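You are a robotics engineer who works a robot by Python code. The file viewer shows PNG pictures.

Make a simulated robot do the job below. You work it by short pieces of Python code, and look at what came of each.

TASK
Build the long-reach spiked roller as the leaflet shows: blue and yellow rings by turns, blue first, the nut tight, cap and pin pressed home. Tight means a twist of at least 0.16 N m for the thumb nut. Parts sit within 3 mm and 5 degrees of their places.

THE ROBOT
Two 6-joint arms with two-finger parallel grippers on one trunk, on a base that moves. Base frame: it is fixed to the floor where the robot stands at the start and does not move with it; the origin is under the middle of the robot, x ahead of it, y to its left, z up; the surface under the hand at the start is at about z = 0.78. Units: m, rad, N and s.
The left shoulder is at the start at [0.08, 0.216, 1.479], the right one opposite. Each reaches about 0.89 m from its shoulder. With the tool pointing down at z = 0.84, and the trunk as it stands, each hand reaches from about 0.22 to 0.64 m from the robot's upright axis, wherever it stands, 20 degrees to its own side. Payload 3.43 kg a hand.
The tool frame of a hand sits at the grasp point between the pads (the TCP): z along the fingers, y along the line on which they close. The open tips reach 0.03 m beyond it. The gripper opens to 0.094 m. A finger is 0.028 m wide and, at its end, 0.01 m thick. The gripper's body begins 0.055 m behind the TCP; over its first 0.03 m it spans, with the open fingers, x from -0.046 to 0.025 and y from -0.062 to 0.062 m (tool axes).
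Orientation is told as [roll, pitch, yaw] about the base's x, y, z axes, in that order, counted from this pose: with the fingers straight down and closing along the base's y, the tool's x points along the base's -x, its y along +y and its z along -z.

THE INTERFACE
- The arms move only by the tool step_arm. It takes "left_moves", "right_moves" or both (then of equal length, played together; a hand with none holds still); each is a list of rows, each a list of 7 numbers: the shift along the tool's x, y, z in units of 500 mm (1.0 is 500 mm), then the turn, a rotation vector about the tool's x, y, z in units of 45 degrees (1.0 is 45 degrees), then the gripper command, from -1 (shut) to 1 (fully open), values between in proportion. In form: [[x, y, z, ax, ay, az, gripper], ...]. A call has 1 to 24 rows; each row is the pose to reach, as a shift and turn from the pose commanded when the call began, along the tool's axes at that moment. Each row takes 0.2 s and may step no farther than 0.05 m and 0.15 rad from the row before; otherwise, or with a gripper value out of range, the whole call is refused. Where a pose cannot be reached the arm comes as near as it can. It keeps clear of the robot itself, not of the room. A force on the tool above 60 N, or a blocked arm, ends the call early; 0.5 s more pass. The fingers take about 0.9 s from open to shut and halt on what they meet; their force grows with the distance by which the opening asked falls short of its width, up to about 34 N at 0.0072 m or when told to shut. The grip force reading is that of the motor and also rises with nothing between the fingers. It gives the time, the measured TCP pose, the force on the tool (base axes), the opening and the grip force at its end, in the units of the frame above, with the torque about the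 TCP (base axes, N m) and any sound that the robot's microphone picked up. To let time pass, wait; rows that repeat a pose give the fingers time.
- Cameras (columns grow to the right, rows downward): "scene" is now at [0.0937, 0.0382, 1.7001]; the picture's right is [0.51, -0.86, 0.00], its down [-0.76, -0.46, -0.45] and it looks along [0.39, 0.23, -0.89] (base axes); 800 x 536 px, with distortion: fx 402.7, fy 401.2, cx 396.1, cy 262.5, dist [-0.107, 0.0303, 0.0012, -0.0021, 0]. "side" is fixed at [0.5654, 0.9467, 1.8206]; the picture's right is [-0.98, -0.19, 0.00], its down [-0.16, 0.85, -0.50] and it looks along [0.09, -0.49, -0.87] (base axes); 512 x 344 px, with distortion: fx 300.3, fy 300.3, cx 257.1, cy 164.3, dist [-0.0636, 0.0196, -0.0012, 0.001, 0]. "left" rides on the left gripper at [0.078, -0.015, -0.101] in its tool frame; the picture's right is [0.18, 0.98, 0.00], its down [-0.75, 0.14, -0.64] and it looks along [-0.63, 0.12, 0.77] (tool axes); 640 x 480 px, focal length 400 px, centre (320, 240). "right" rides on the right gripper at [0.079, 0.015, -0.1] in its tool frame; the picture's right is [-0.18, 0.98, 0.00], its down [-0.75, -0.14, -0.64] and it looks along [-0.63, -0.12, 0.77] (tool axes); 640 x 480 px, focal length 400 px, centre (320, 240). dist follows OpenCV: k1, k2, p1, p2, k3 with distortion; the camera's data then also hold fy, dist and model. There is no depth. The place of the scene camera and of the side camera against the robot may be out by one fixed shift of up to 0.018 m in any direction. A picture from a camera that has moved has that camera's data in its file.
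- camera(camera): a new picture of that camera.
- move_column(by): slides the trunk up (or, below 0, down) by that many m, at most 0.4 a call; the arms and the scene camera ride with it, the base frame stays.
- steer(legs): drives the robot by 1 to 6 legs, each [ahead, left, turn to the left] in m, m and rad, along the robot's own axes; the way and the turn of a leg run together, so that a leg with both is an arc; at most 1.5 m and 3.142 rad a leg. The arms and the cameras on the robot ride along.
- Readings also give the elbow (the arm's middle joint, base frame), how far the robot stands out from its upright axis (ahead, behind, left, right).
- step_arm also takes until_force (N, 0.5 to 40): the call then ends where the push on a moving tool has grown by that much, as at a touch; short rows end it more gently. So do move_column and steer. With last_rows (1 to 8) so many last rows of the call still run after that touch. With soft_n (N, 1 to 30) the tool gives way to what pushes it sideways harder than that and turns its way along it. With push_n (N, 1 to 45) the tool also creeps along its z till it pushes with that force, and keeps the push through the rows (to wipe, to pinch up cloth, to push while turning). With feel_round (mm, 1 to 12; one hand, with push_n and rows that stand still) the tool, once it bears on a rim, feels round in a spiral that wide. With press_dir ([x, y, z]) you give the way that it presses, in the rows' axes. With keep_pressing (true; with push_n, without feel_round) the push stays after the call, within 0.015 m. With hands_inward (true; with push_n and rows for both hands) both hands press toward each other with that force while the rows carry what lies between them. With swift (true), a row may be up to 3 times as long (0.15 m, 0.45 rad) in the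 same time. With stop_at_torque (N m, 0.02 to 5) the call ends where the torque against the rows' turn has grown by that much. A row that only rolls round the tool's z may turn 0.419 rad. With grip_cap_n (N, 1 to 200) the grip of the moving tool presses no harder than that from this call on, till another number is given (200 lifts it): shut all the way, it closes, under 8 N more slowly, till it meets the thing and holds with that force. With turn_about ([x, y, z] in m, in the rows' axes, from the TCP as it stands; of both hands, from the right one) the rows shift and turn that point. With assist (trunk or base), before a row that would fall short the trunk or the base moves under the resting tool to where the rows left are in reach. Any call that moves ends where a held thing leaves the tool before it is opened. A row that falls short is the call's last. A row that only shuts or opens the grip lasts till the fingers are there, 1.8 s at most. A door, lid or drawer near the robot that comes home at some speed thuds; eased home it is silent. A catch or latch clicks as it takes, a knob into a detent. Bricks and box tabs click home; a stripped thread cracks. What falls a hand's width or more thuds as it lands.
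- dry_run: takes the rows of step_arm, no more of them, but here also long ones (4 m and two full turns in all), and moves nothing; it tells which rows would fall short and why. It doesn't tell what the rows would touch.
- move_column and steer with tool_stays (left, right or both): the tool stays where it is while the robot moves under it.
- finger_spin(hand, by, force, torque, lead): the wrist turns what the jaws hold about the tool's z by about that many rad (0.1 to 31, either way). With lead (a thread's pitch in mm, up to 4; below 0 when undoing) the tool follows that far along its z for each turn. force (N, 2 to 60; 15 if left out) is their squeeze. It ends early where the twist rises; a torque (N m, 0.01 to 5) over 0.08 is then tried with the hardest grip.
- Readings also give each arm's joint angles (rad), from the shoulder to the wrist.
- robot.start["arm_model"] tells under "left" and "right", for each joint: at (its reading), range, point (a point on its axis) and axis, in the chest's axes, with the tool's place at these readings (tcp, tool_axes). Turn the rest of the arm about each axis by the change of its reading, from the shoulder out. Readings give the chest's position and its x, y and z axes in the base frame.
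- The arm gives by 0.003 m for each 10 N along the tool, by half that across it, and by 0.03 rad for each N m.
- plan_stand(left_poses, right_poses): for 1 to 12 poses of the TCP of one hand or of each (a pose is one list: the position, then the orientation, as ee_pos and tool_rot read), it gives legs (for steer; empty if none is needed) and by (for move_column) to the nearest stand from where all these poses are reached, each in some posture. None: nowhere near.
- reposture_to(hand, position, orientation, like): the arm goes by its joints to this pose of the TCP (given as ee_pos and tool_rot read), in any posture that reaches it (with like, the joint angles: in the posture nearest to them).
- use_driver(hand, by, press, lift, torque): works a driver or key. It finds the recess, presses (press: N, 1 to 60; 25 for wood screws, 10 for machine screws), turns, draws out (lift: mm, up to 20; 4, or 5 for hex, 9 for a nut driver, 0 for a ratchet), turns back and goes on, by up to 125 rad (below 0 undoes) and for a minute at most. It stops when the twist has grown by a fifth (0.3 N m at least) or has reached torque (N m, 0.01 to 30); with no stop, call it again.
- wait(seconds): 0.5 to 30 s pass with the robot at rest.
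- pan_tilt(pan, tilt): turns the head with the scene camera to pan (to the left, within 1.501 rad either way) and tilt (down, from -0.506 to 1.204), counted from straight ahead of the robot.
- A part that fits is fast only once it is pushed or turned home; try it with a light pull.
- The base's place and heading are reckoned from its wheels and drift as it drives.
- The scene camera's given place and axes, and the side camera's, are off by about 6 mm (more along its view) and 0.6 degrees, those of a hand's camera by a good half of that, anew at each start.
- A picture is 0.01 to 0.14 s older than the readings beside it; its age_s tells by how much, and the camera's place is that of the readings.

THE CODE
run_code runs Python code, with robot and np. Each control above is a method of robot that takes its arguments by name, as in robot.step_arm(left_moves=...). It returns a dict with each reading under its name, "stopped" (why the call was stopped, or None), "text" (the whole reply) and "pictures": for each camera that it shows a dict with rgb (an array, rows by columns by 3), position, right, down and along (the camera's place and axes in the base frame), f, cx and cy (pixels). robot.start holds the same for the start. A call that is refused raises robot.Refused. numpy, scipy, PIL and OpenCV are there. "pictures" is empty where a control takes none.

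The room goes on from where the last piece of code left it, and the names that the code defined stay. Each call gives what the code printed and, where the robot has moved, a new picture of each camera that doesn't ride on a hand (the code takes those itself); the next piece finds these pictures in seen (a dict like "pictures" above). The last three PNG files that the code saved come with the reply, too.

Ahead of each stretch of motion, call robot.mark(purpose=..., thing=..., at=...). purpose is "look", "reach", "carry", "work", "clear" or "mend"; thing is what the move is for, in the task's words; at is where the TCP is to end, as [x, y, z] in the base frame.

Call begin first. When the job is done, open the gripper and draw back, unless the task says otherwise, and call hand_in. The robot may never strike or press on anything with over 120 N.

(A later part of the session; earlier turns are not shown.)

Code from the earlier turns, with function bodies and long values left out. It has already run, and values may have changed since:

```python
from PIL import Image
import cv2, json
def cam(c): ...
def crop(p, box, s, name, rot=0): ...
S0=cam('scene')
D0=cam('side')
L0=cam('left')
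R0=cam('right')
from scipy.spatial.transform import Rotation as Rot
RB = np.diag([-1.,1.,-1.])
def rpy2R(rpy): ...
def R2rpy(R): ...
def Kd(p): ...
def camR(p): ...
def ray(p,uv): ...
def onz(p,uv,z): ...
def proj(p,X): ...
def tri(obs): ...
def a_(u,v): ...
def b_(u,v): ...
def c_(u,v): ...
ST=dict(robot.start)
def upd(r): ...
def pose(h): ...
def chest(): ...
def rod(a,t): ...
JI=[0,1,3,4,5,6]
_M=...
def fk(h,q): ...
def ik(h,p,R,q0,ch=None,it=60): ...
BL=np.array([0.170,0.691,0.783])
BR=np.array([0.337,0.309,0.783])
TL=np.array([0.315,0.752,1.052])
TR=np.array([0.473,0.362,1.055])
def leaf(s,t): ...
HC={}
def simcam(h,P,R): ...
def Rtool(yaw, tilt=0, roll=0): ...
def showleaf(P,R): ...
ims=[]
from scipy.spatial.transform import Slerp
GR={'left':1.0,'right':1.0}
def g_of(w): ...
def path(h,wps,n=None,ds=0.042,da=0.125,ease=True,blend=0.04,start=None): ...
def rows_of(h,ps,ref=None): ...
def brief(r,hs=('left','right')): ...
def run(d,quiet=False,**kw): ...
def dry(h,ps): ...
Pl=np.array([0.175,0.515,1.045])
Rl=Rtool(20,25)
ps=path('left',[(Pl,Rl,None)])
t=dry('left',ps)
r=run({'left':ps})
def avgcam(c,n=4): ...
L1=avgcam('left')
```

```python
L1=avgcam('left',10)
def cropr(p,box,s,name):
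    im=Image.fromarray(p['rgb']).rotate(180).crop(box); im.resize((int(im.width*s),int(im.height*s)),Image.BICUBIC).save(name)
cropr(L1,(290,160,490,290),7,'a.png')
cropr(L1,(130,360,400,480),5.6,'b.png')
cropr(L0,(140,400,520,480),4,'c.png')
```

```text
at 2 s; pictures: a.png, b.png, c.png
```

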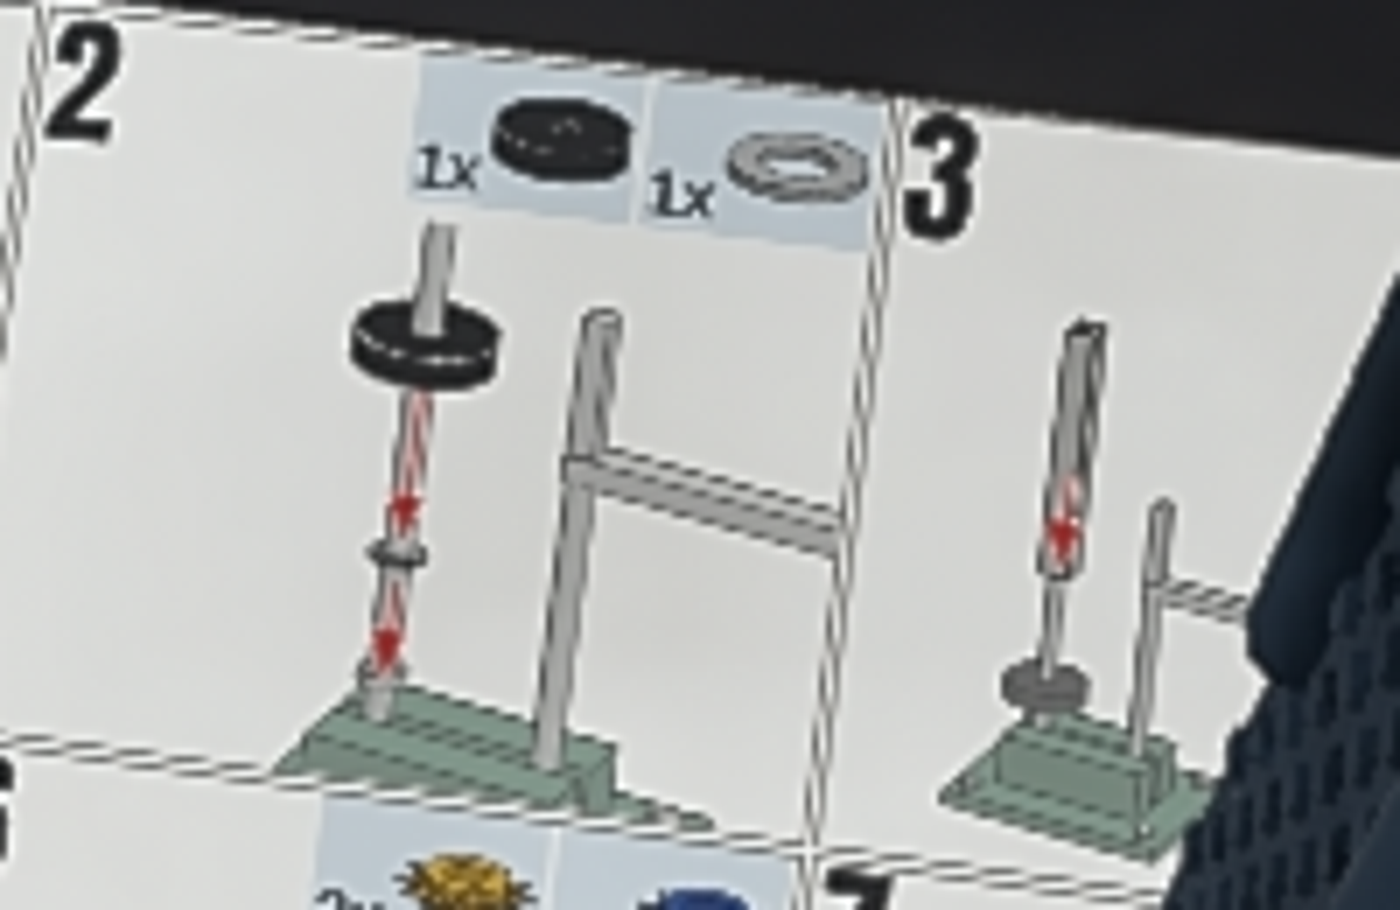

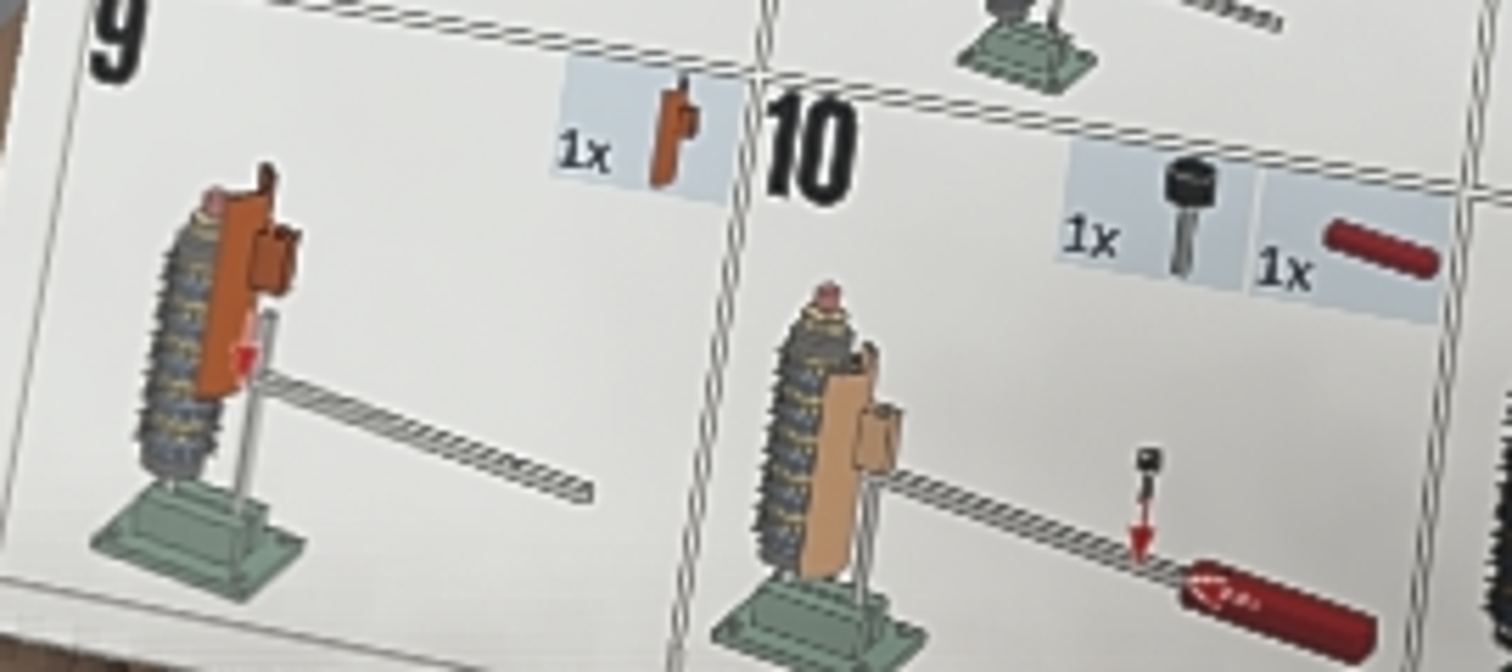

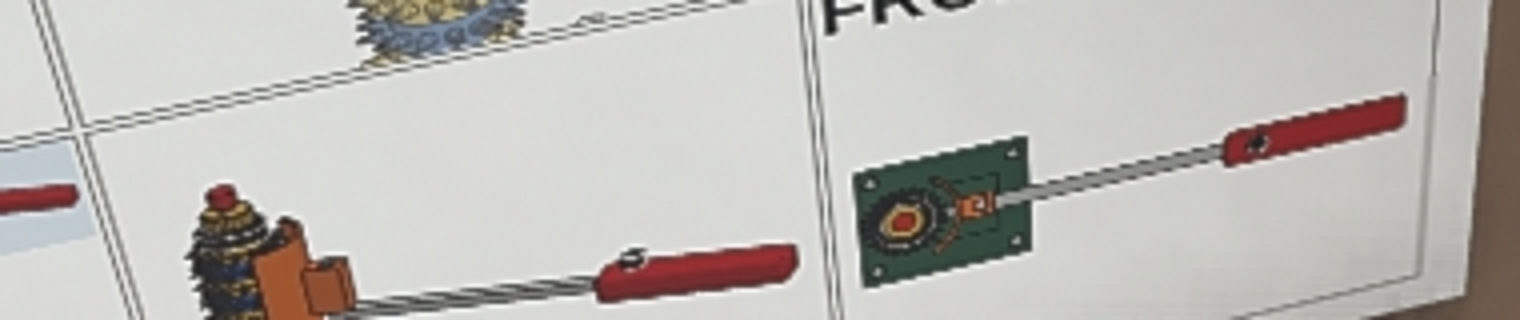

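```python
def ony(p,uv,y):
    o,v=ray(p,uv); return o+v*(y-o[1])/v[1]
for uv in [(408,178),(430,148),(460,115)]: print('col',ony(D0,uv,0))
S1=avgcam('scene',6);D1=avgcam('side',6)
P,R=pose('left');print(R.T@(L1['position']-P),R.T@camR(L1))
TH=np.radians(15.4);NV=np.array([np.cos(TH),np.sin(TH),0]);UV=np.array([-np.sin(TH),np.cos(TH),0]);ZV=np.array([0,0,1.])
def nu(X): return np.array([X@NV,X@UV,X[2]])
def W(n,u,z): return n*NV+u*UV+z*ZV
def ortho(p,z,n0,n1,u0,u1,res=0.0005,grid=0.05):
    ns=np.arange(n1,n0,-res);us=np.arange(u1,u0,-res)
    N,U=np.meshgrid(ns,us,indexing='ij');X=N[...,None]*NV+U[...,None]*UV+z*ZV
    uv=proj(p,X.reshape(-1,3)).reshape(N.shape+(2,)).astype(np.float32)
    im=cv2.remap(p['rgb'],uv[...,0],uv[...,1],cv2.INTER_CUBIC)
    if grid:
        for n in np.arange(np.ceil(n0/grid)*grid,n1,grid):
            y=int((n1-n)/res);cv2.line(im,(0,y),(12,y),(255,255,255),1);cv2.putText(im,f'{n:.3f}',(14,y+4),0,0.4,(255,255,255),1)
        for u in np.arange(np.ceil(u0/grid)*grid,u1,grid):
            x=int((u1-u)/res);cv2.line(im,(x,0),(x,12),(255,255,255),1);cv2.putText(im,f'{u:.3f}',(x-18,24),0,0.4,(255,255,255),1)
    return im
Image.fromarray(ortho(S1,0.797,0.3,0.95,-0.27,0.7,0.0007)).save('a.png')
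Image.fromarray(ortho(D1,0.797,0.3,0.95,-0.27,0.7,0.0007)).save('b.png')
Image.fromarray(ortho(R0,0.797,0.55,0.85,-0.27,0.3,0.0004)).save('c.png')
```

```text
col [-0.1518  0.      0.278 ]
col [-0.1258 -0.      0.5925]
col [-0.1274  0.      0.8494]
[ 0.0766 -0.0152 -0.1   ] [[ 0.1845 -0.7542 -0.6302]
 [ 0.9829  0.1411  0.119 ]
 [-0.0009 -0.6414  0.7672]]
at 2 s; pictures: a.png, b.png, c.png
```

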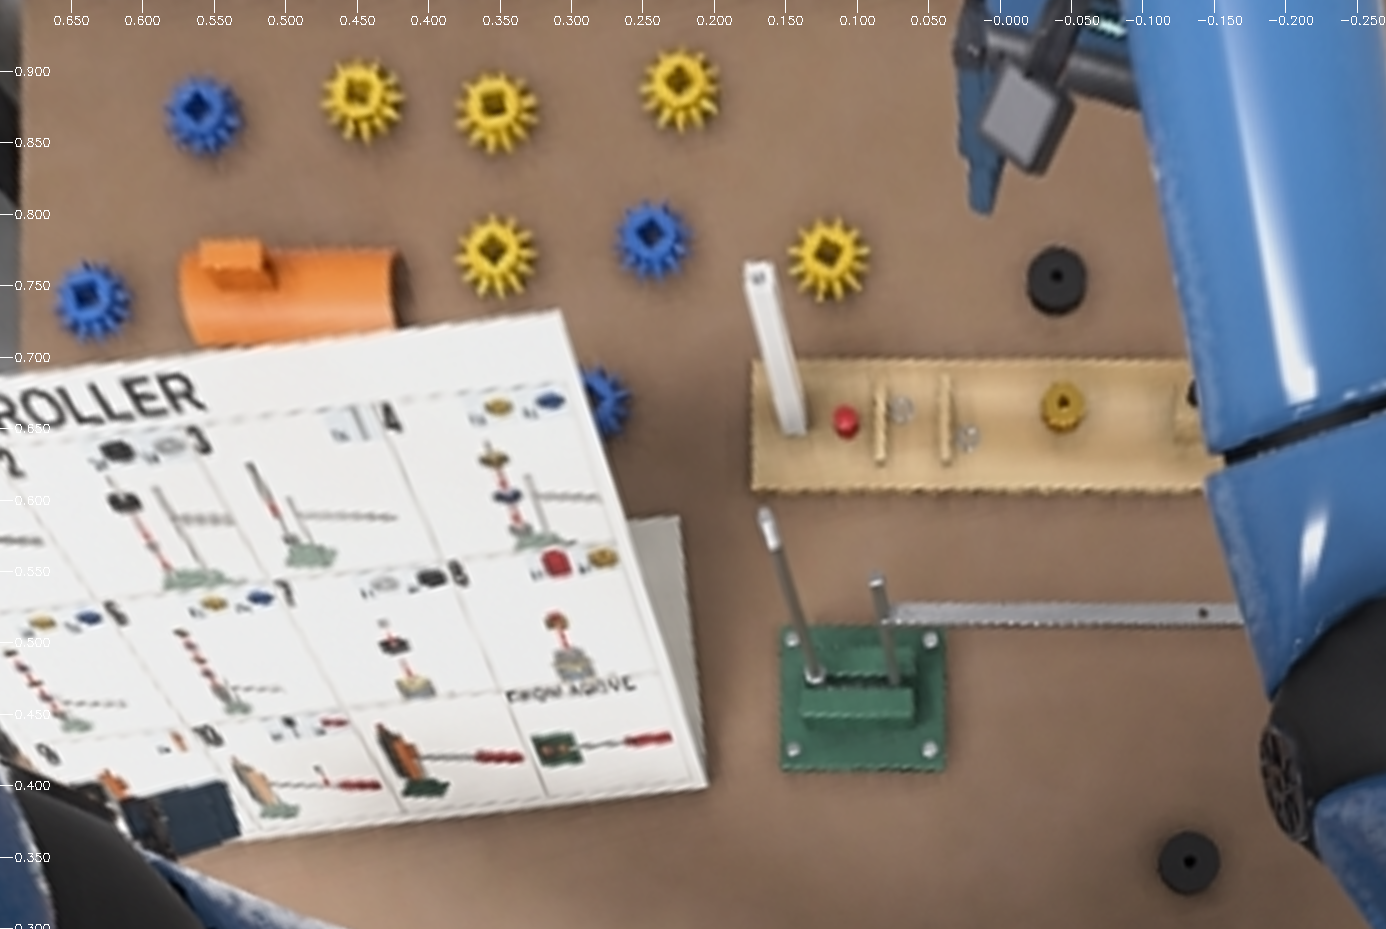

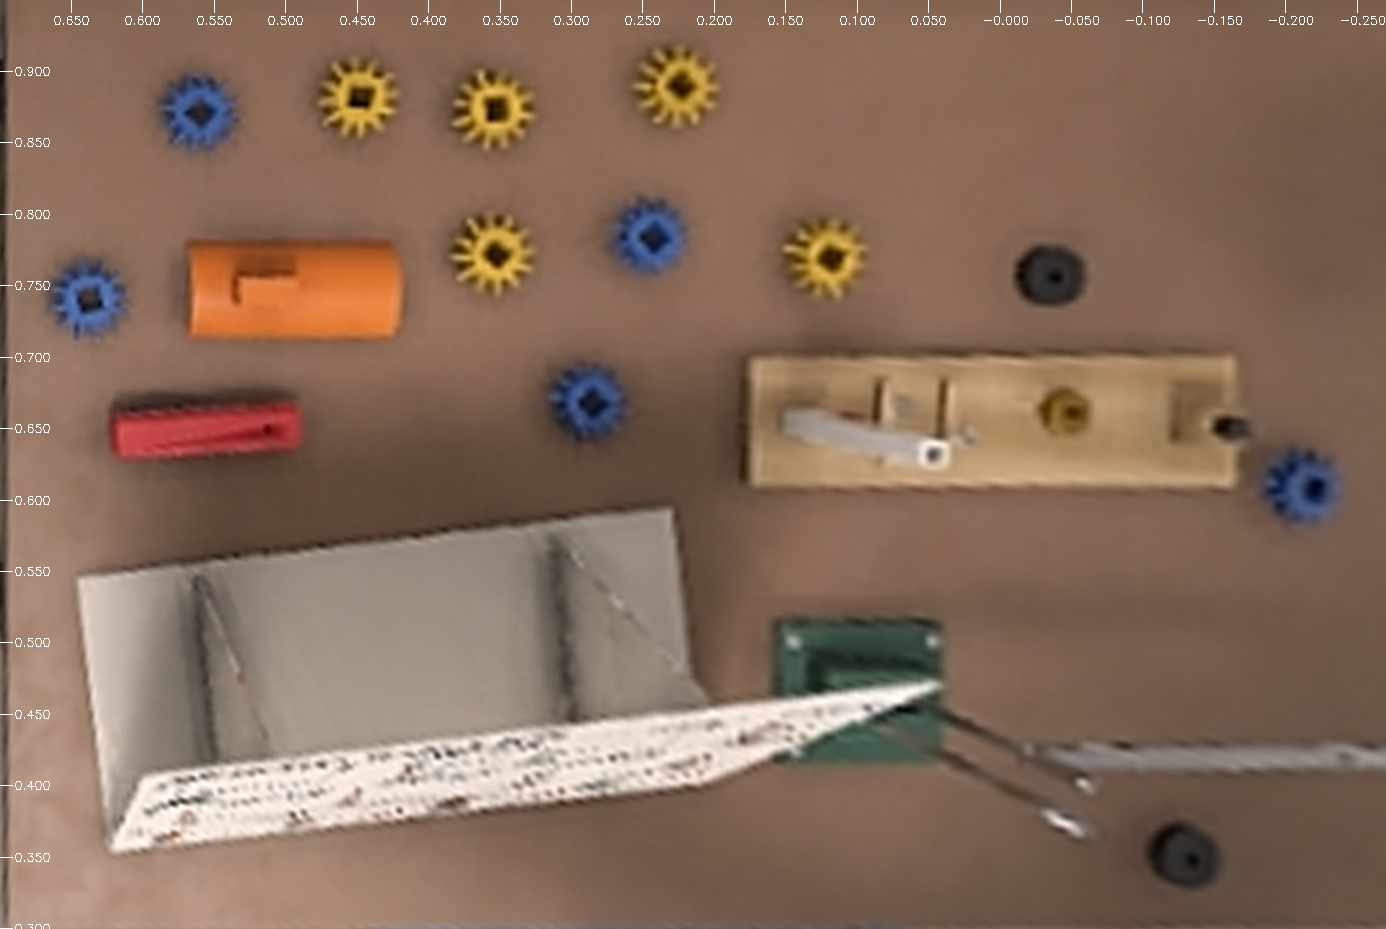

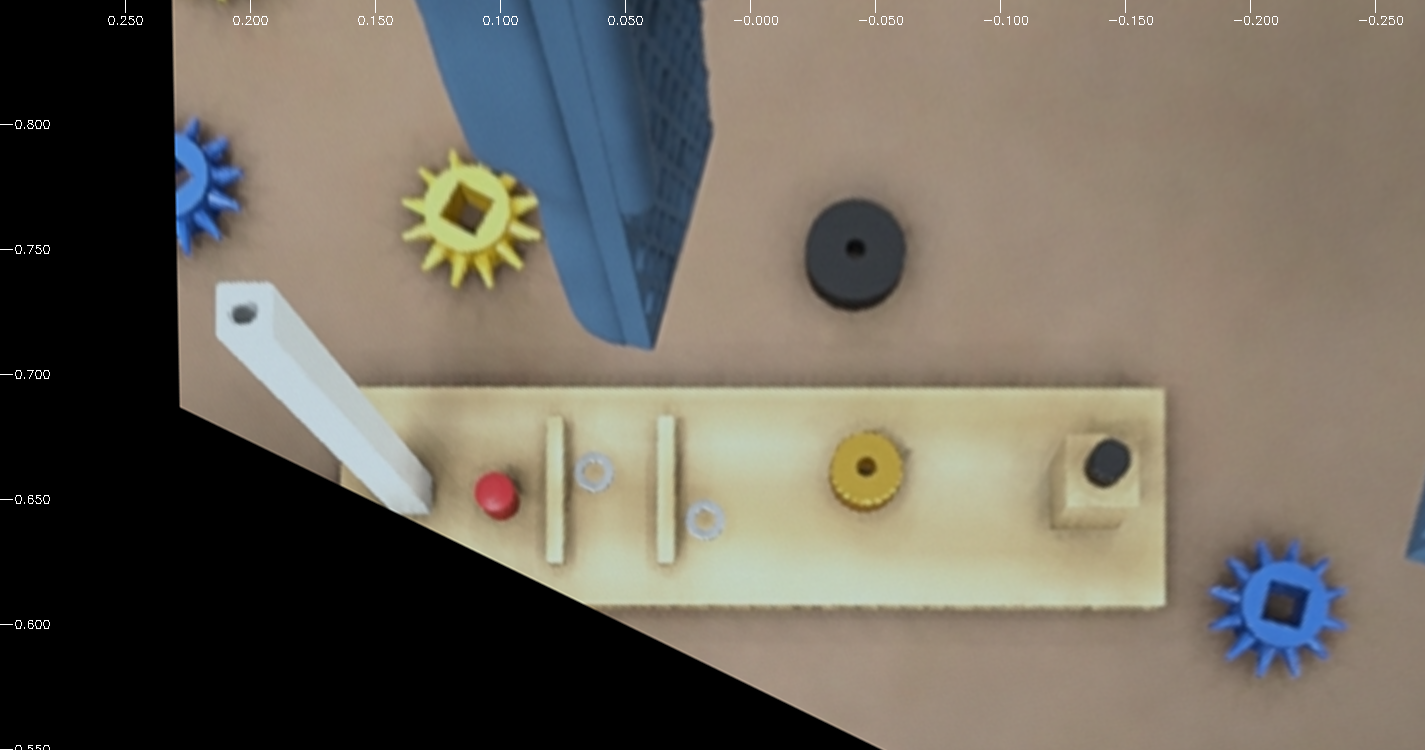

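```python
def spheres(h,q,ch=None,opening=0.094):
    c,C=ch if ch is not None else chest()
    t,R,P,A=fk(h,q);P=P@C.T+c;t=C@t+c;R=C@R
    S=[]
    for s in np.linspace(0.3,1,6): S.append((*(P[1]+(P[2]-P[1])*s),0.058))
    for s in np.linspace(0,1,12): S.append((*(P[2]+(P[4]-P[2])*s),0.052-0.011*min(1,s*2.5)))
    for z in (-0.18,-0.15,-0.12): S.append((*(t+R@[0,0,z]),0.042))
    for y in (-0.042,0,0.042):
        for x in(-0.026,0.005): S.append((*(t+R@[x,y,-0.075]),0.025))
    S.append((*(t+R@[-0.04,0,-0.115]),0.03))
    S.append((*(t+R@(HC[h][0]-0.012*HC[h][1][:,2])),0.028))
    S.append((*(t+R@[0.06,0,-0.135]),0.02))
    return np.array(S)
def overlay(p,S,s=2):
    im=cv2.resize(p['rgb'],None,fx=s,fy=s,interpolation=cv2.INTER_CUBIC)
    for x in S:
        d=(x[:3]-p['position'])@p['along']
        if d<0.1: continue
        uv=(proj(p,x[:3])+0.5)*s
        if abs(uv).max()<5000: cv2.circle(im,tuple(int(v) for v in uv),int(s*p['f']*x[3]/d),(255,0,0),1)
    return im
S=np.r_[spheres('left',robot.start['left_joint angles']),spheres('right',robot.start['right_joint angles'])]
Image.fromarray(overlay(S0,S)[50:850,350:1350]).save('a.png')
Image.fromarray(overlay(D0,S,4)[:900,1100:]).save('b.png')
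```

```text
at 2 s; pictures: a.png, b.png
```

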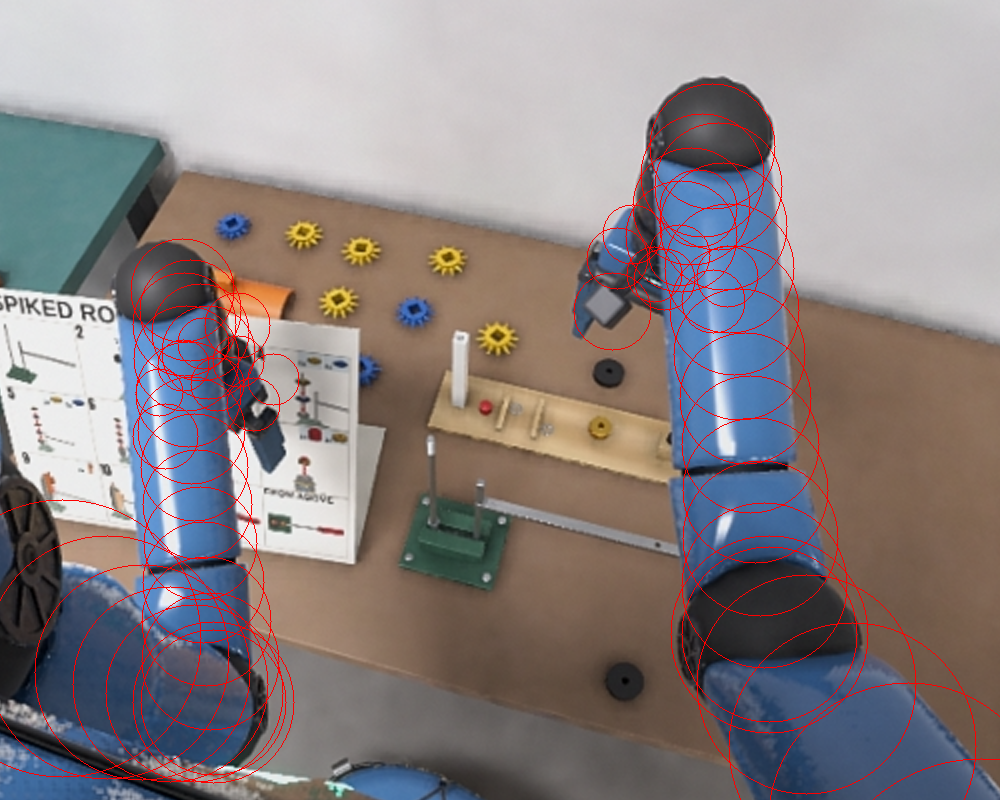

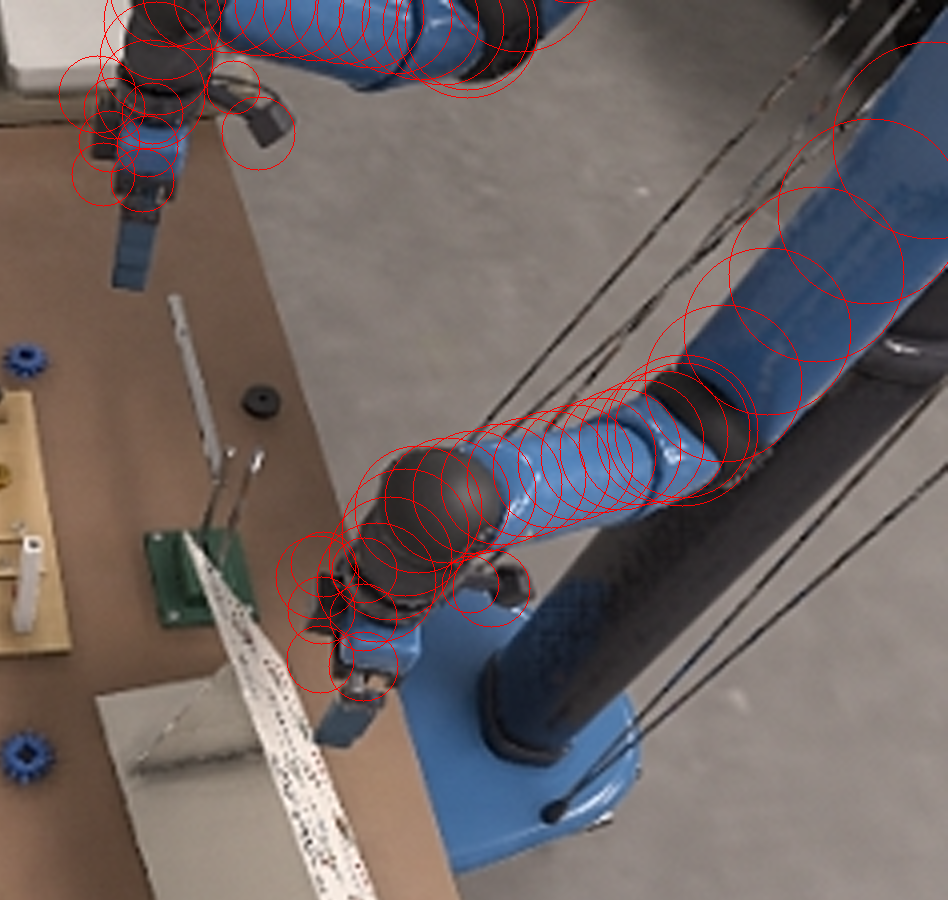

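```python
def spheres(h,q,ch=None):
    c,C=ch if ch is not None else chest()
    t,R,P,A=fk(h,q);P=P@C.T+c;t=C@t+c;R=C@R
    S=[]
    for s in np.linspace(0.3,0.9,5): S.append((*(P[1]+(P[2]-P[1])*s),0.065))
    S.append((*P[2],0.055))
    for s in np.linspace(-0.3,1,14): S.append((*(P[3]+(P[4]-P[3])*s),0.044 if s<0.1 else 0.04))
    for z in (-0.18,-0.15,-0.12): S.append((*(t+R@[0,0,z]),0.042))
    for y in (-0.045,0,0.045):
        for x in(-0.028,0.007): S.append((*(t+R@[x,y,-0.073]),0.02))
    S.append((*(t+R@[-0.035,0,-0.115]),0.025))
    S.append((*(t+R@(HC[h][0]-0.014*HC[h][1][:,2])),0.027))
    S.append((*(t+R@[0.06,0,-0.135]),0.02))
    return np.array(S)
def aik(h,p,R,ch):
    c,C=ch;sg=1 if h=='left' else -1
    w=C.T@(p-R@[0,0,0.205]-c)-np.array([0.0797,sg*0.2156,0]);Rc=C.T@R
    az=np.arctan2(w[1],w[0]);r=np.hypot(w[0],w[1]);D=np.hypot(r,w[2]);L1,L2=0.36434,0.3197
    if D>0.683: return None
    e=np.pi-np.arccos((L1*L1+L2*L2-D*D)/(2*L1*L2));a=np.arctan2(r,-w[2])-np.arccos((L1*L1+D*D-L2*L2)/(2*L1*D))
    j2=a-0.1018;j4=e+0.1018+0.1158
    f=j2+j4;rad=np.array([np.cos(az),np.sin(az),0]);side=np.array([np.sin(az),-np.cos(az),0])
    fd=np.sin(f)*rad-np.cos(f)*ZV;z=Rc[:,2]
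    j6=-np.arccos(np.clip(fd@z,-1,1));ax=-np.cross(fd,z);ax/=np.linalg.norm(ax)
    q=np.array([sg*az,j2,0,j4,0,j6,0.])
    a5=fk(h,q)[3][3];q[4]=np.arctan2(np.cross(side,ax)@a5,side@ax)
    t,Rt,P,A=fk(h,q);q[6]=Rot.from_matrix(Rc@Rt.T).as_rotvec()@A[5]
    return q
def inrange(h,q,m=0.03):
    rg=_M[h]['rng'][JI];return bool(np.all(q[JI]>rg[:,0]+m)&np.all(q[JI]<rg[:,1]-m))
for h in('left','right'): print(aik(h,*pose(h),chest()),ST[h+'_joint angles'])
LEAFP=np.array([leaf(s,t) for s in np.linspace(0,1,43) for t in np.linspace(0,1,24)])
from scipy.spatial import cKDTree
LT=cKDTree(LEAFP)
def clr(S,T=None): return ((T or LT).query(S[:,:3])[0]-S[:,3]).min()
def stand(n,u,hd,z): return W(n,u,z),Rot.from_euler('z',np.degrees(TH)+hd,degrees=True).as_matrix()
def RT(yaw,tilt=0,roll=0): return Rtool(yaw+np.degrees(TH),tilt,roll)
IT=dict(B5=(0.607,-0.214),Y5=(0.767,0.114),B3=(0.665,0.282),B2=(0.78,0.238),Y4=(0.887,0.22),Y3=(0.77,0.348),Y2=(0.871,0.348),Y1=(0.88,0.442),B1=(0.868,0.555),B4=(0.738,0.632),handle=(0.648,0.575))
def best(h,item,n,u,hd,tilts=(0,10,20,30),zs=(1.5,1.46,1.42,1.38,1.34,1.3),need=0.03):
    res=[]
    for tl in tilts:
        for z in zs:
            ch=stand(n,u,hd,z);sh=nu(ch[0]+ch[1]@[0.08,0.216*(1 if h=='left' else -1),0])
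            yaw=np.degrees(np.arctan2(item[1]-sh[1],item[0]-sh[0]));R=RT(yaw,tl)
            p=W(*item,0.79)-R@[0,0,0.022];q=aik(h,p,R,ch)
            if q is None or not inrange(h,q) or q[3]<0.45: continue
            c=clr(spheres(h,q,ch));res.append((round(c,3),tl,z));break
    return res
for st in[(0.2,0.13,0),(0.26,0.13,0),(0.26,0.2,0),(0.24,0.16,-20),(0.3,0.15,10)]:
    print(st)
    for k,v in IT.items(): print('  ',k,'L',[(float(a),b,c) for a,b,c in best('left',v,*st,tilts=(-15,0,15,30))],'R',[(float(a),b,c) for a,b,c in best('right',v,*st,tilts=(0,15,30))])
```

```text
[ 1.5217 -0.1817  0.      2.2401  0.4195 -1.8534 -1.0104] [1.522, -0.18, 0.0, 2.236, 0.419, -1.852, -1.012]
[-0.5899  0.7389  0.      1.2649  0.0013 -2.0016  0.5882] [-0.592, 0.74, 0.0, 1.265, 0.0, -2.005, 0.592]
(0.2, 0.13, 0)
   B5 L [(0.129, 15, 1.34), (0.117, 30, 1.38)] R [(0.339, 0, 1.5), (0.336, 15, 1.5), (0.332, 30, 1.5)]
   Y5 L [(-0.031, -15, 1.3), (0.001, 0, 1.42), (-0.018, 15, 1.46), (-0.03, 30, 1.5)] R [(0.143, 0, 1.42), (0.143, 15, 1.5), (0.147, 30, 1.5)]
   B3 L [(0.002, -15, 1.5), (-0.037, 0, 1.5), (-0.033, 15, 1.5), (-0.034, 30, 1.5)] R [(-0.004, 0, 1.42), (0.002, 15, 1.46), (0.011, 30, 1.5)]
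   B2 L [(-0.023, -15, 1.34), (0.025, 0, 1.46), (0.004, 15, 1.5), (-0.032, 30, 1.5)] R [(0.069, 0, 1.34), (0.072, 15, 1.42), (0.073, 30, 1.46)]
   Y4 L [(-0.007, 15, 1.38), (-0.025, 30, 1.42)] R [(0.114, 30, 1.34)]
   Y3 L [(-0.023, -15, 1.38), (-0.001, 0, 1.46), (-0.011, 15, 1.5), (-0.032, 30, 1.5)] R [(0.018, 15, 1.3), (0.017, 30, 1.38)]
   Y2 L [(0.014, 0, 1.34), (0.007, 15, 1.42), (-0.003, 30, 1.46)] R []
   Y1 L [(-0.008, 0, 1.3), (-0.021, 15, 1.38), (-0.031, 30, 1.42)] R []
   B1 L [(0.009, 15, 1.38), (-0.016, 30, 1.42)] R []
   B4 L [(-0.033, -15, 1.3), (0.009, 0, 1.42), (-0.013, 15, 1.46), (-0.025, 30, 1.5)] R []
   handle L [(-0.004, -15, 1.46), (-0.018, 0, 1.5), (-0.036, 15, 1.5), (-0.032, 30, 1.5)] R []
(0.26, 0.13, 0)
   B5 L [(0.111, 15, 1.38), (0.101, 30, 1.42)] R [(0.321, 0, 1.5), (0.318, 15, 1.5), (0.316, 30, 1.5)]
   Y5 L [(-0.018, -15, 1.38), (-0.002, 0, 1.46), (-0.008, 15, 1.5), (-0.035, 30, 1.5)] R [(0.154, 0, 1.5), (0.151, 15, 1.5), (0.156, 30, 1.5)]
   B3 L [(-0.019, -15, 1.5), (-0.036, 0, 1.5), (-0.035, 15, 1.5), (-0.036, 30, 1.5)] R [(0.006, 0, 1.46), (0.01, 15, 1.5), (0.024, 30, 1.5)]
   B2 L [(-0.005, -15, 1.42), (0.023, 0, 1.5), (-0.019, 15, 1.5), (-0.035, 30, 1.5)] R [(0.087, 0, 1.42), (0.084, 15, 1.46), (0.085, 30, 1.5)]
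   Y4 L [(0.032, 0, 1.38), (0.04, 15, 1.46), (-0.02, 30, 1.46)] R [(0.125, 15, 1.38), (0.125, 30, 1.42)]
   Y3 L [(0.022, -15, 1.46), (0.007, 0, 1.5), (-0.026, 15, 1.5), (-0.03, 30, 1.5)] R [(0.024, 0, 1.3), (0.027, 15, 1.38), (0.032, 30, 1.42)]
   Y2 L [(0.043, -15, 1.34), (0.034, 0, 1.42), (0.001, 15, 1.46), (0.003, 30, 1.5)] R [(0.063, 30, 1.34)]
   Y1 L [(0.027, -15, 1.3), (0.016, 0, 1.38), (0.024, 15, 1.46), (0.026, 30, 1.5)] R []
   B1 L [(0.051, 0, 1.38), (-0.003, 15, 1.42), (-0.012, 30, 1.46)] R []
   B4 L [(0.002, -15, 1.38), (0.01, 0, 1.46), (-0.0, 15, 1.5), (-0.033, 30, 1.5)] R []
   handle L [(0.008, -15, 1.5), (-0.025, 0, 1.5), (-0.036, 15, 1.5), (-0.031, 30, 1.5)] R []
(0.26, 0.2, 0)
   B5 L [(0.07, 30, 1.34)] R [(0.273, 0, 1.5), (0.267, 15, 1.5), (0.261, 30, 1.5)]
   Y5 L [(-0.005, -15, 1.34), (-0.012, 0, 1.42), (0.022, 15, 1.5), (-0.027, 30, 1.5)] R [(0.131, 0, 1.5), (0.127, 15, 1.5), (0.13, 30, 1.5)]
   B3 L [(-0.011, -15, 1.5), (-0.029, 0, 1.5), (-0.031, 15, 1.5), (-0.032, 30, 1.5)] R [(-0.004, 0, 1.5), (-0.001, 15, 1.5), (0.01, 30, 1.5)]
   B2 L [(0.027, -15, 1.42), (0.052, 0, 1.5), (-0.008, 15, 1.5), (-0.03, 30, 1.5)] R [(0.069, 0, 1.46), (0.064, 15, 1.5), (0.064, 30, 1.5)]
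   Y4 L [(0.009, 0, 1.34), (0.01, 15, 1.42), (0.0, 30, 1.46)] R [(0.099, 0, 1.34), (0.1, 15, 1.42), (0.096, 30, 1.46)]
   Y3 L [(0.031, -15, 1.46), (0.012, 0, 1.5), (-0.021, 15, 1.5), (-0.032, 30, 1.5)] R [(0.008, 0, 1.38), (0.022, 15, 1.46), (0.008, 30, 1.46)]
   Y2 L [(0.002, -15, 1.3), (0.044, 0, 1.42), (0.007, 15, 1.46), (0.009, 30, 1.5)] R [(0.034, 15, 1.34), (0.035, 30, 1.38)]
   Y1 L [(0.017, -15, 1.3), (0.062, 0, 1.42), (0.016, 15, 1.46), (0.019, 30, 1.5)] R [(0.003, 30, 1.3)]
   B1 L [(0.027, -15, 1.3), (0.074, 0, 1.42), (0.024, 15, 1.46), (0.026, 30, 1.5)] R []
   B4 L [(0.0, -15, 1.42), (0.027, 0, 1.5), (-0.016, 15, 1.5), (-0.036, 30, 1.5)] R []
   handle L [(-0.01, -15, 1.5), (-0.033, 0, 1.5), (-0.031, 15, 1.5), (-0.034, 30, 1.5)] R [(-0.035, 15, 1.3), (-0.037, 30, 1.38)]
(0.24, 0.16, -20)
   B5 L [(0.102, 0, 1.34), (0.11, 15, 1.42), (0.096, 30, 1.46)] R [(0.34, 0, 1.5), (0.336, 15, 1.5), (0.332, 30, 1.5)]
   Y5 L [(0.036, -15, 1.46), (0.014, 0, 1.5), (-0.021, 15, 1.5), (-0.036, 30, 1.5)] R [(0.134, 0, 1.38), (0.135, 15, 1.46), (0.136, 30, 1.5)]
   B3 L [(-0.027, -15, 1.5), (-0.036, 0, 1.5), (-0.034, 15, 1.5), (-0.037, 30, 1.5)] R [(-0.009, 0, 1.38), (-0.008, 15, 1.46), (0.0, 30, 1.5)]
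   B2 L [(0.064, -15, 1.5), (-0.001, 0, 1.5), (-0.026, 15, 1.5), (-0.035, 30, 1.5)] R [(0.061, 15, 1.38), (0.065, 30, 1.42)]
   Y4 L [(0.025, -15, 1.34), (0.08, 0, 1.46), (0.049, 15, 1.5), (0.0, 30, 1.5)] R [(0.101, 30, 1.3)]
   Y3 L [(0.038, -15, 1.5), (-0.01, 0, 1.5), (-0.03, 15, 1.5), (-0.03, 30, 1.5)] R [(0.008, 30, 1.34)]
   Y2 L [(0.033, -15, 1.38), (0.038, 0, 1.46), (0.021, 15, 1.5), (-0.016, 30, 1.5)] R []
   Y1 L [(0.07, -15, 1.38), (0.072, 0, 1.46), (0.043, 15, 1.5), (-0.002, 30, 1.5)] R []
   B1 L [(0.057, -15, 1.34), (0.056, 0, 1.42), (0.081, 15, 1.5), (0.017, 30, 1.5)] R []
   B4 L [(0.021, -15, 1.42), (0.041, 0, 1.5), (-0.01, 15, 1.5), (-0.035, 30, 1.5)] R []
   handle L [(-0.003, -15, 1.5), (-0.028, 0, 1.5), (-0.033, 15, 1.5), (-0.036, 30, 1.5)] R []
(0.3, 0.15, 10)
   B5 L [(0.093, 15, 1.34), (0.081, 30, 1.38)] R [(0.252, 0, 1.5), (0.248, 15, 1.5), (0.244, 30, 1.5)]
   Y5 L [(-0.001, -15, 1.38), (0.013, 0, 1.46), (0.001, 15, 1.5), (-0.034, 30, 1.5)] R [(0.15, 0, 1.5), (0.151, 15, 1.5), (0.155, 30, 1.5)]
   B3 L [(-0.018, -15, 1.5), (-0.034, 0, 1.5), (-0.036, 15, 1.5), (-0.033, 30, 1.5)] R [(0.016, 0, 1.5), (0.021, 15, 1.5), (0.034, 30, 1.5)]
   B2 L [(0.004, -15, 1.42), (0.031, 0, 1.5), (-0.015, 15, 1.5), (-0.036, 30, 1.5)] R [(0.099, 0, 1.5), (0.09, 15, 1.5), (0.094, 30, 1.5)]
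   Y4 L [(0.047, 0, 1.38), (-0.008, 15, 1.42), (-0.014, 30, 1.46)] R [(0.137, 0, 1.42), (0.129, 15, 1.46), (0.13, 30, 1.5)]
   Y3 L [(0.023, -15, 1.46), (0.007, 0, 1.5), (-0.024, 15, 1.5), (-0.029, 30, 1.5)] R [(0.042, 0, 1.42), (0.042, 15, 1.46), (0.04, 30, 1.5)]
   Y2 L [(0.043, -15, 1.34), (0.035, 0, 1.42), (0.001, 15, 1.46), (0.004, 30, 1.5)] R [(0.061, 0, 1.3), (0.072, 15, 1.38), (0.072, 30, 1.42)]
   Y1 L [(0.019, -15, 1.3), (0.064, 0, 1.42), (0.018, 15, 1.46), (0.02, 30, 1.5)] R [(0.043, 30, 1.34)]
   B1 L [(0.03, 0, 1.38), (0.038, 15, 1.46), (0.04, 30, 1.5)] R []
   B4 L [(0.024, -15, 1.42), (0.049, 0, 1.5), (-0.008, 15, 1.5), (-0.031, 30, 1.5)] R []
   handle L [(-0.002, -15, 1.5), (-0.03, 0, 1.5), (-0.035, 15, 1.5), (-0.033, 30, 1.5)] R [(-0.04, 15, 1.3), (-0.035, 30, 1.38)]
at 2 s; pictures: none, as the robot has not moved
```

```python
def dry1(h,P,R,via=()):
    ps=[(p,r_,1.0) for p,r_ in via]+[(np.array(P),R,1.0)]
    return robot.dry_run(**{h+'_moves':rows_of(h,ps)})['text']
for x,y in[(0.25,0),(0.2,0),(0.17,0),(0.14,0),(0.2,-0.1),(0.17,0.06),(0.2,-0.2),(0.16,-0.25)]:
    for tl in (0,25):
        yaw=np.degrees(np.arctan2(y+0.216,x-0.08))
        R=Rtool(yaw,tl);P=np.array([x,y,1.03])
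        q=aik('right',P,R,chest())
        print(x,y,tl,q.round(2),dry1('right',P,R,via=[(np.array([0.45,0,1.03]),Rtool(20,tl))])[:200])
for x,y in[(0.26,-0.216),(0.22,-0.216),(0.18,-0.25),(0.2,-0.3)]:
    yaw=np.degrees(np.arctan2(y+0.216,x-0.08));R=Rtool(yaw,0);P=np.array([x,y,0.81]);q=aik('right',P,R,chest())
    print(x,y,q.round(2),dry1('right',P,R,via=[(np.array([0.4,-0.1,0.95]),Rtool(0,0))])[:200])
print([onz(D0,uv,0.278) for uv in [(388,218),(415,209),(430,200),(435,180),(400,148)]],[onz(S0,uv,0.278) for uv in [(345,411),(375,405),(410,416),(440,437),(470,465)]])
```

```text
0.25 0 0 [-0.9  -0.16  0.    2.23 -0.   -2.07 -0.  ] right hand would fall short: row 1, 2 (row 1: joint 5 at its end (1 is at the shoulder); short by 0.171 m and 0.332 rad; no clear posture reaches the last pose from here; it does with the base 0.071 m
0.25 0 25 [-0.9  -0.44  0.    2.38  0.   -1.5  -0.01] every row is in reach
0.2 0 0 [-1.06 -0.24  0.    2.3  -0.   -2.06 -0.  ] right hand would fall short: row 1, 2 (row 1: joint 5 at its end (1 is at the shoulder); short by 0.171 m and 0.332 rad; no clear posture reaches the last pose from here; it does with the base 0.0 m a
0.2 0 25 [-1.06 -0.54  0.    2.43  0.   -1.46 -0.01] every row is in reach
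0.17 0 0 [-1.17 -0.28  0.    2.33 -0.   -2.05 -0.  ] right hand would fall short: row 1, 2 (row 1: joint 5 at its end (1 is at the shoulder); short by 0.171 m and 0.332 rad; no clear posture reaches the last pose from here; it does with the base 0.0 m a
0.17 0 25 [-1.17 -0.58  0.    2.45  0.   -1.44 -0.01] right hand would fall short: row 2 (row 2: the arm would meet the robot's body; short by 0.022 m and 0.07 rad; no clear posture reaches the last pose from here; it does with the base 0.0 m ahead and 0
0.14 0 0 [-1.3  -0.31  0.    2.36 -0.   -2.04 -0.  ] right hand would fall short: row 1, 2 (row 1: joint 5 at its end (1 is at the shoulder); short by 0.171 m and 0.332 rad; no clear posture reaches the last pose from here; it does with the base -0.3 m 
0.14 0 25 [-1.29 -0.61  0.    2.47  0.   -1.42 -0.01] right hand would fall short: row 2 (row 2: the arm would meet the robot's body; short by 0.047 m and 0.14 rad; no clear posture reaches the last pose from here; it does with the base -0.071 m ahead an
0.2 -0.1 0 [-0.76 -0.5   0.    2.47  0.   -1.98 -0.01] right hand would fall short: row 1, 2 (row 1: joint 5 at its end (1 is at the shoulder); short by 0.171 m and 0.332 rad; another posture of the arm reaches the last pose; with assist the robot looks f
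0.2 -0.1 25 [-0.75 -0.82  0.    2.54  0.01 -1.28 -0.02] every row is in reach
0.17 0.06 0 [-1.25 -0.12  0.    2.19 -0.   -2.07 -0.  ] right hand would fall short: row 1, 2 (row 1: joint 5 at its end (1 is at the shoulder); short by 0.171 m and 0.332 rad; no clear posture reaches the last pose from here; it does with the base 0.0 m a
0.17 0.06 25 [-1.25 -0.4   0.    2.35  0.   -1.52 -0.  ] right hand would fall short: row 2 (row 2: the arm would meet the robot's body; short by 0.05 m and 0.157 rad; no clear posture reaches the last pose from here; it does with the base 0.0 m ahead and 0
0.2 -0.2 0 [-0.12 -0.66  0.    2.55  0.   -1.89 -0.01] right hand would fall short: row 1, 2 (row 1: joint 5 at its end (1 is at the shoulder); short by 0.171 m and 0.332 rad; another posture of the arm reaches the last pose; with assist the robot looks f
0.2 -0.2 25 [-0.09 -0.99  0.    2.57  0.02 -1.14 -0.05] right hand would fall short: row 2 (row 2: joint 3 at its end (1 is at the shoulder); short by 0.023 m and 0.017 rad; no clear posture reaches the last pose from here; it does with the base -0.1 m ahe
0.16 -0.25 0 [ 0.41 -0.78  0.    2.59  0.   -1.81 -0.01] right hand would fall short: row 1, 2 (row 1: joint 5 at its end (1 is at the shoulder); short by 0.171 m and 0.332 rad; no clear posture reaches the last pose from here; it does with the base -0.1 m 
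0.16 -0.25 25 [ 1.07 -1.12  0.    2.58  0.3  -1.13 -0.76] right hand would fall short: row 2 (row 2: joint 3 at its end (1 is at the shoulder); short by 0.06 m and 0.105 rad; the last pose is in reach with the trunk moved by -0.6 m; with assist the robot loo
0.26 -0.216 [ 0.01 -0.43  0.    1.73  0.   -1.3  -0.01] right hand would fall short: row 1 (row 1: joint 5 at its end (1 is at the shoulder); short by 0.294 m and 0.0 rad; another posture of the arm reaches the last pose; with assist the robot looks for a 
0.22 -0.216 [ 0.01 -0.53  0.    1.79  0.   -1.26 -0.01] right hand would fall short: row 1 (row 1: joint 5 at its end (1 is at the shoulder); short by 0.294 m and 0.0 rad; another posture of the arm reaches the last pose; with assist the robot looks for a 
0.18 -0.25 [ 0.34 -0.61  0.    1.82  0.   -1.21 -0.01] right hand would fall short: row 1, 2 (row 1: joint 5 at its end (1 is at the shoulder); short by 0.294 m and 0.0 rad; no clear posture reaches the last pose from here; it does with the base 0.1 m ahe
0.2 -0.3 [ 0.62 -0.51  0.    1.78  0.   -1.27 -0.01] right hand would fall short: row 1, 2 (row 1: joint 5 at its end (1 is at the shoulder); short by 0.294 m and 0.0 rad; no clear posture reaches the last pose from here; it does with the base 0.1 m ahe
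[array([-0.0291,  0.2722,  0.278 ]), array([-0.1803,  0.1915,  0.278 ]), array([-0.2694,  0.1202,  0.278 ]), array([-0.3109, -0.0164,  0.278 ]), array([-0.1144, -0.2058,  0.278 ])] [array([0.1405, 0.267 , 0.278 ]), array([0.2097, 0.1909, 0.278 ]), array([0.2395, 0.0708, 0.278 ]), array([ 0.2319, -0.0484,  0.278 ]), array([ 0.2051, -0.1741,  0.278 ])]
at 2 s; pictures: scene, side
```

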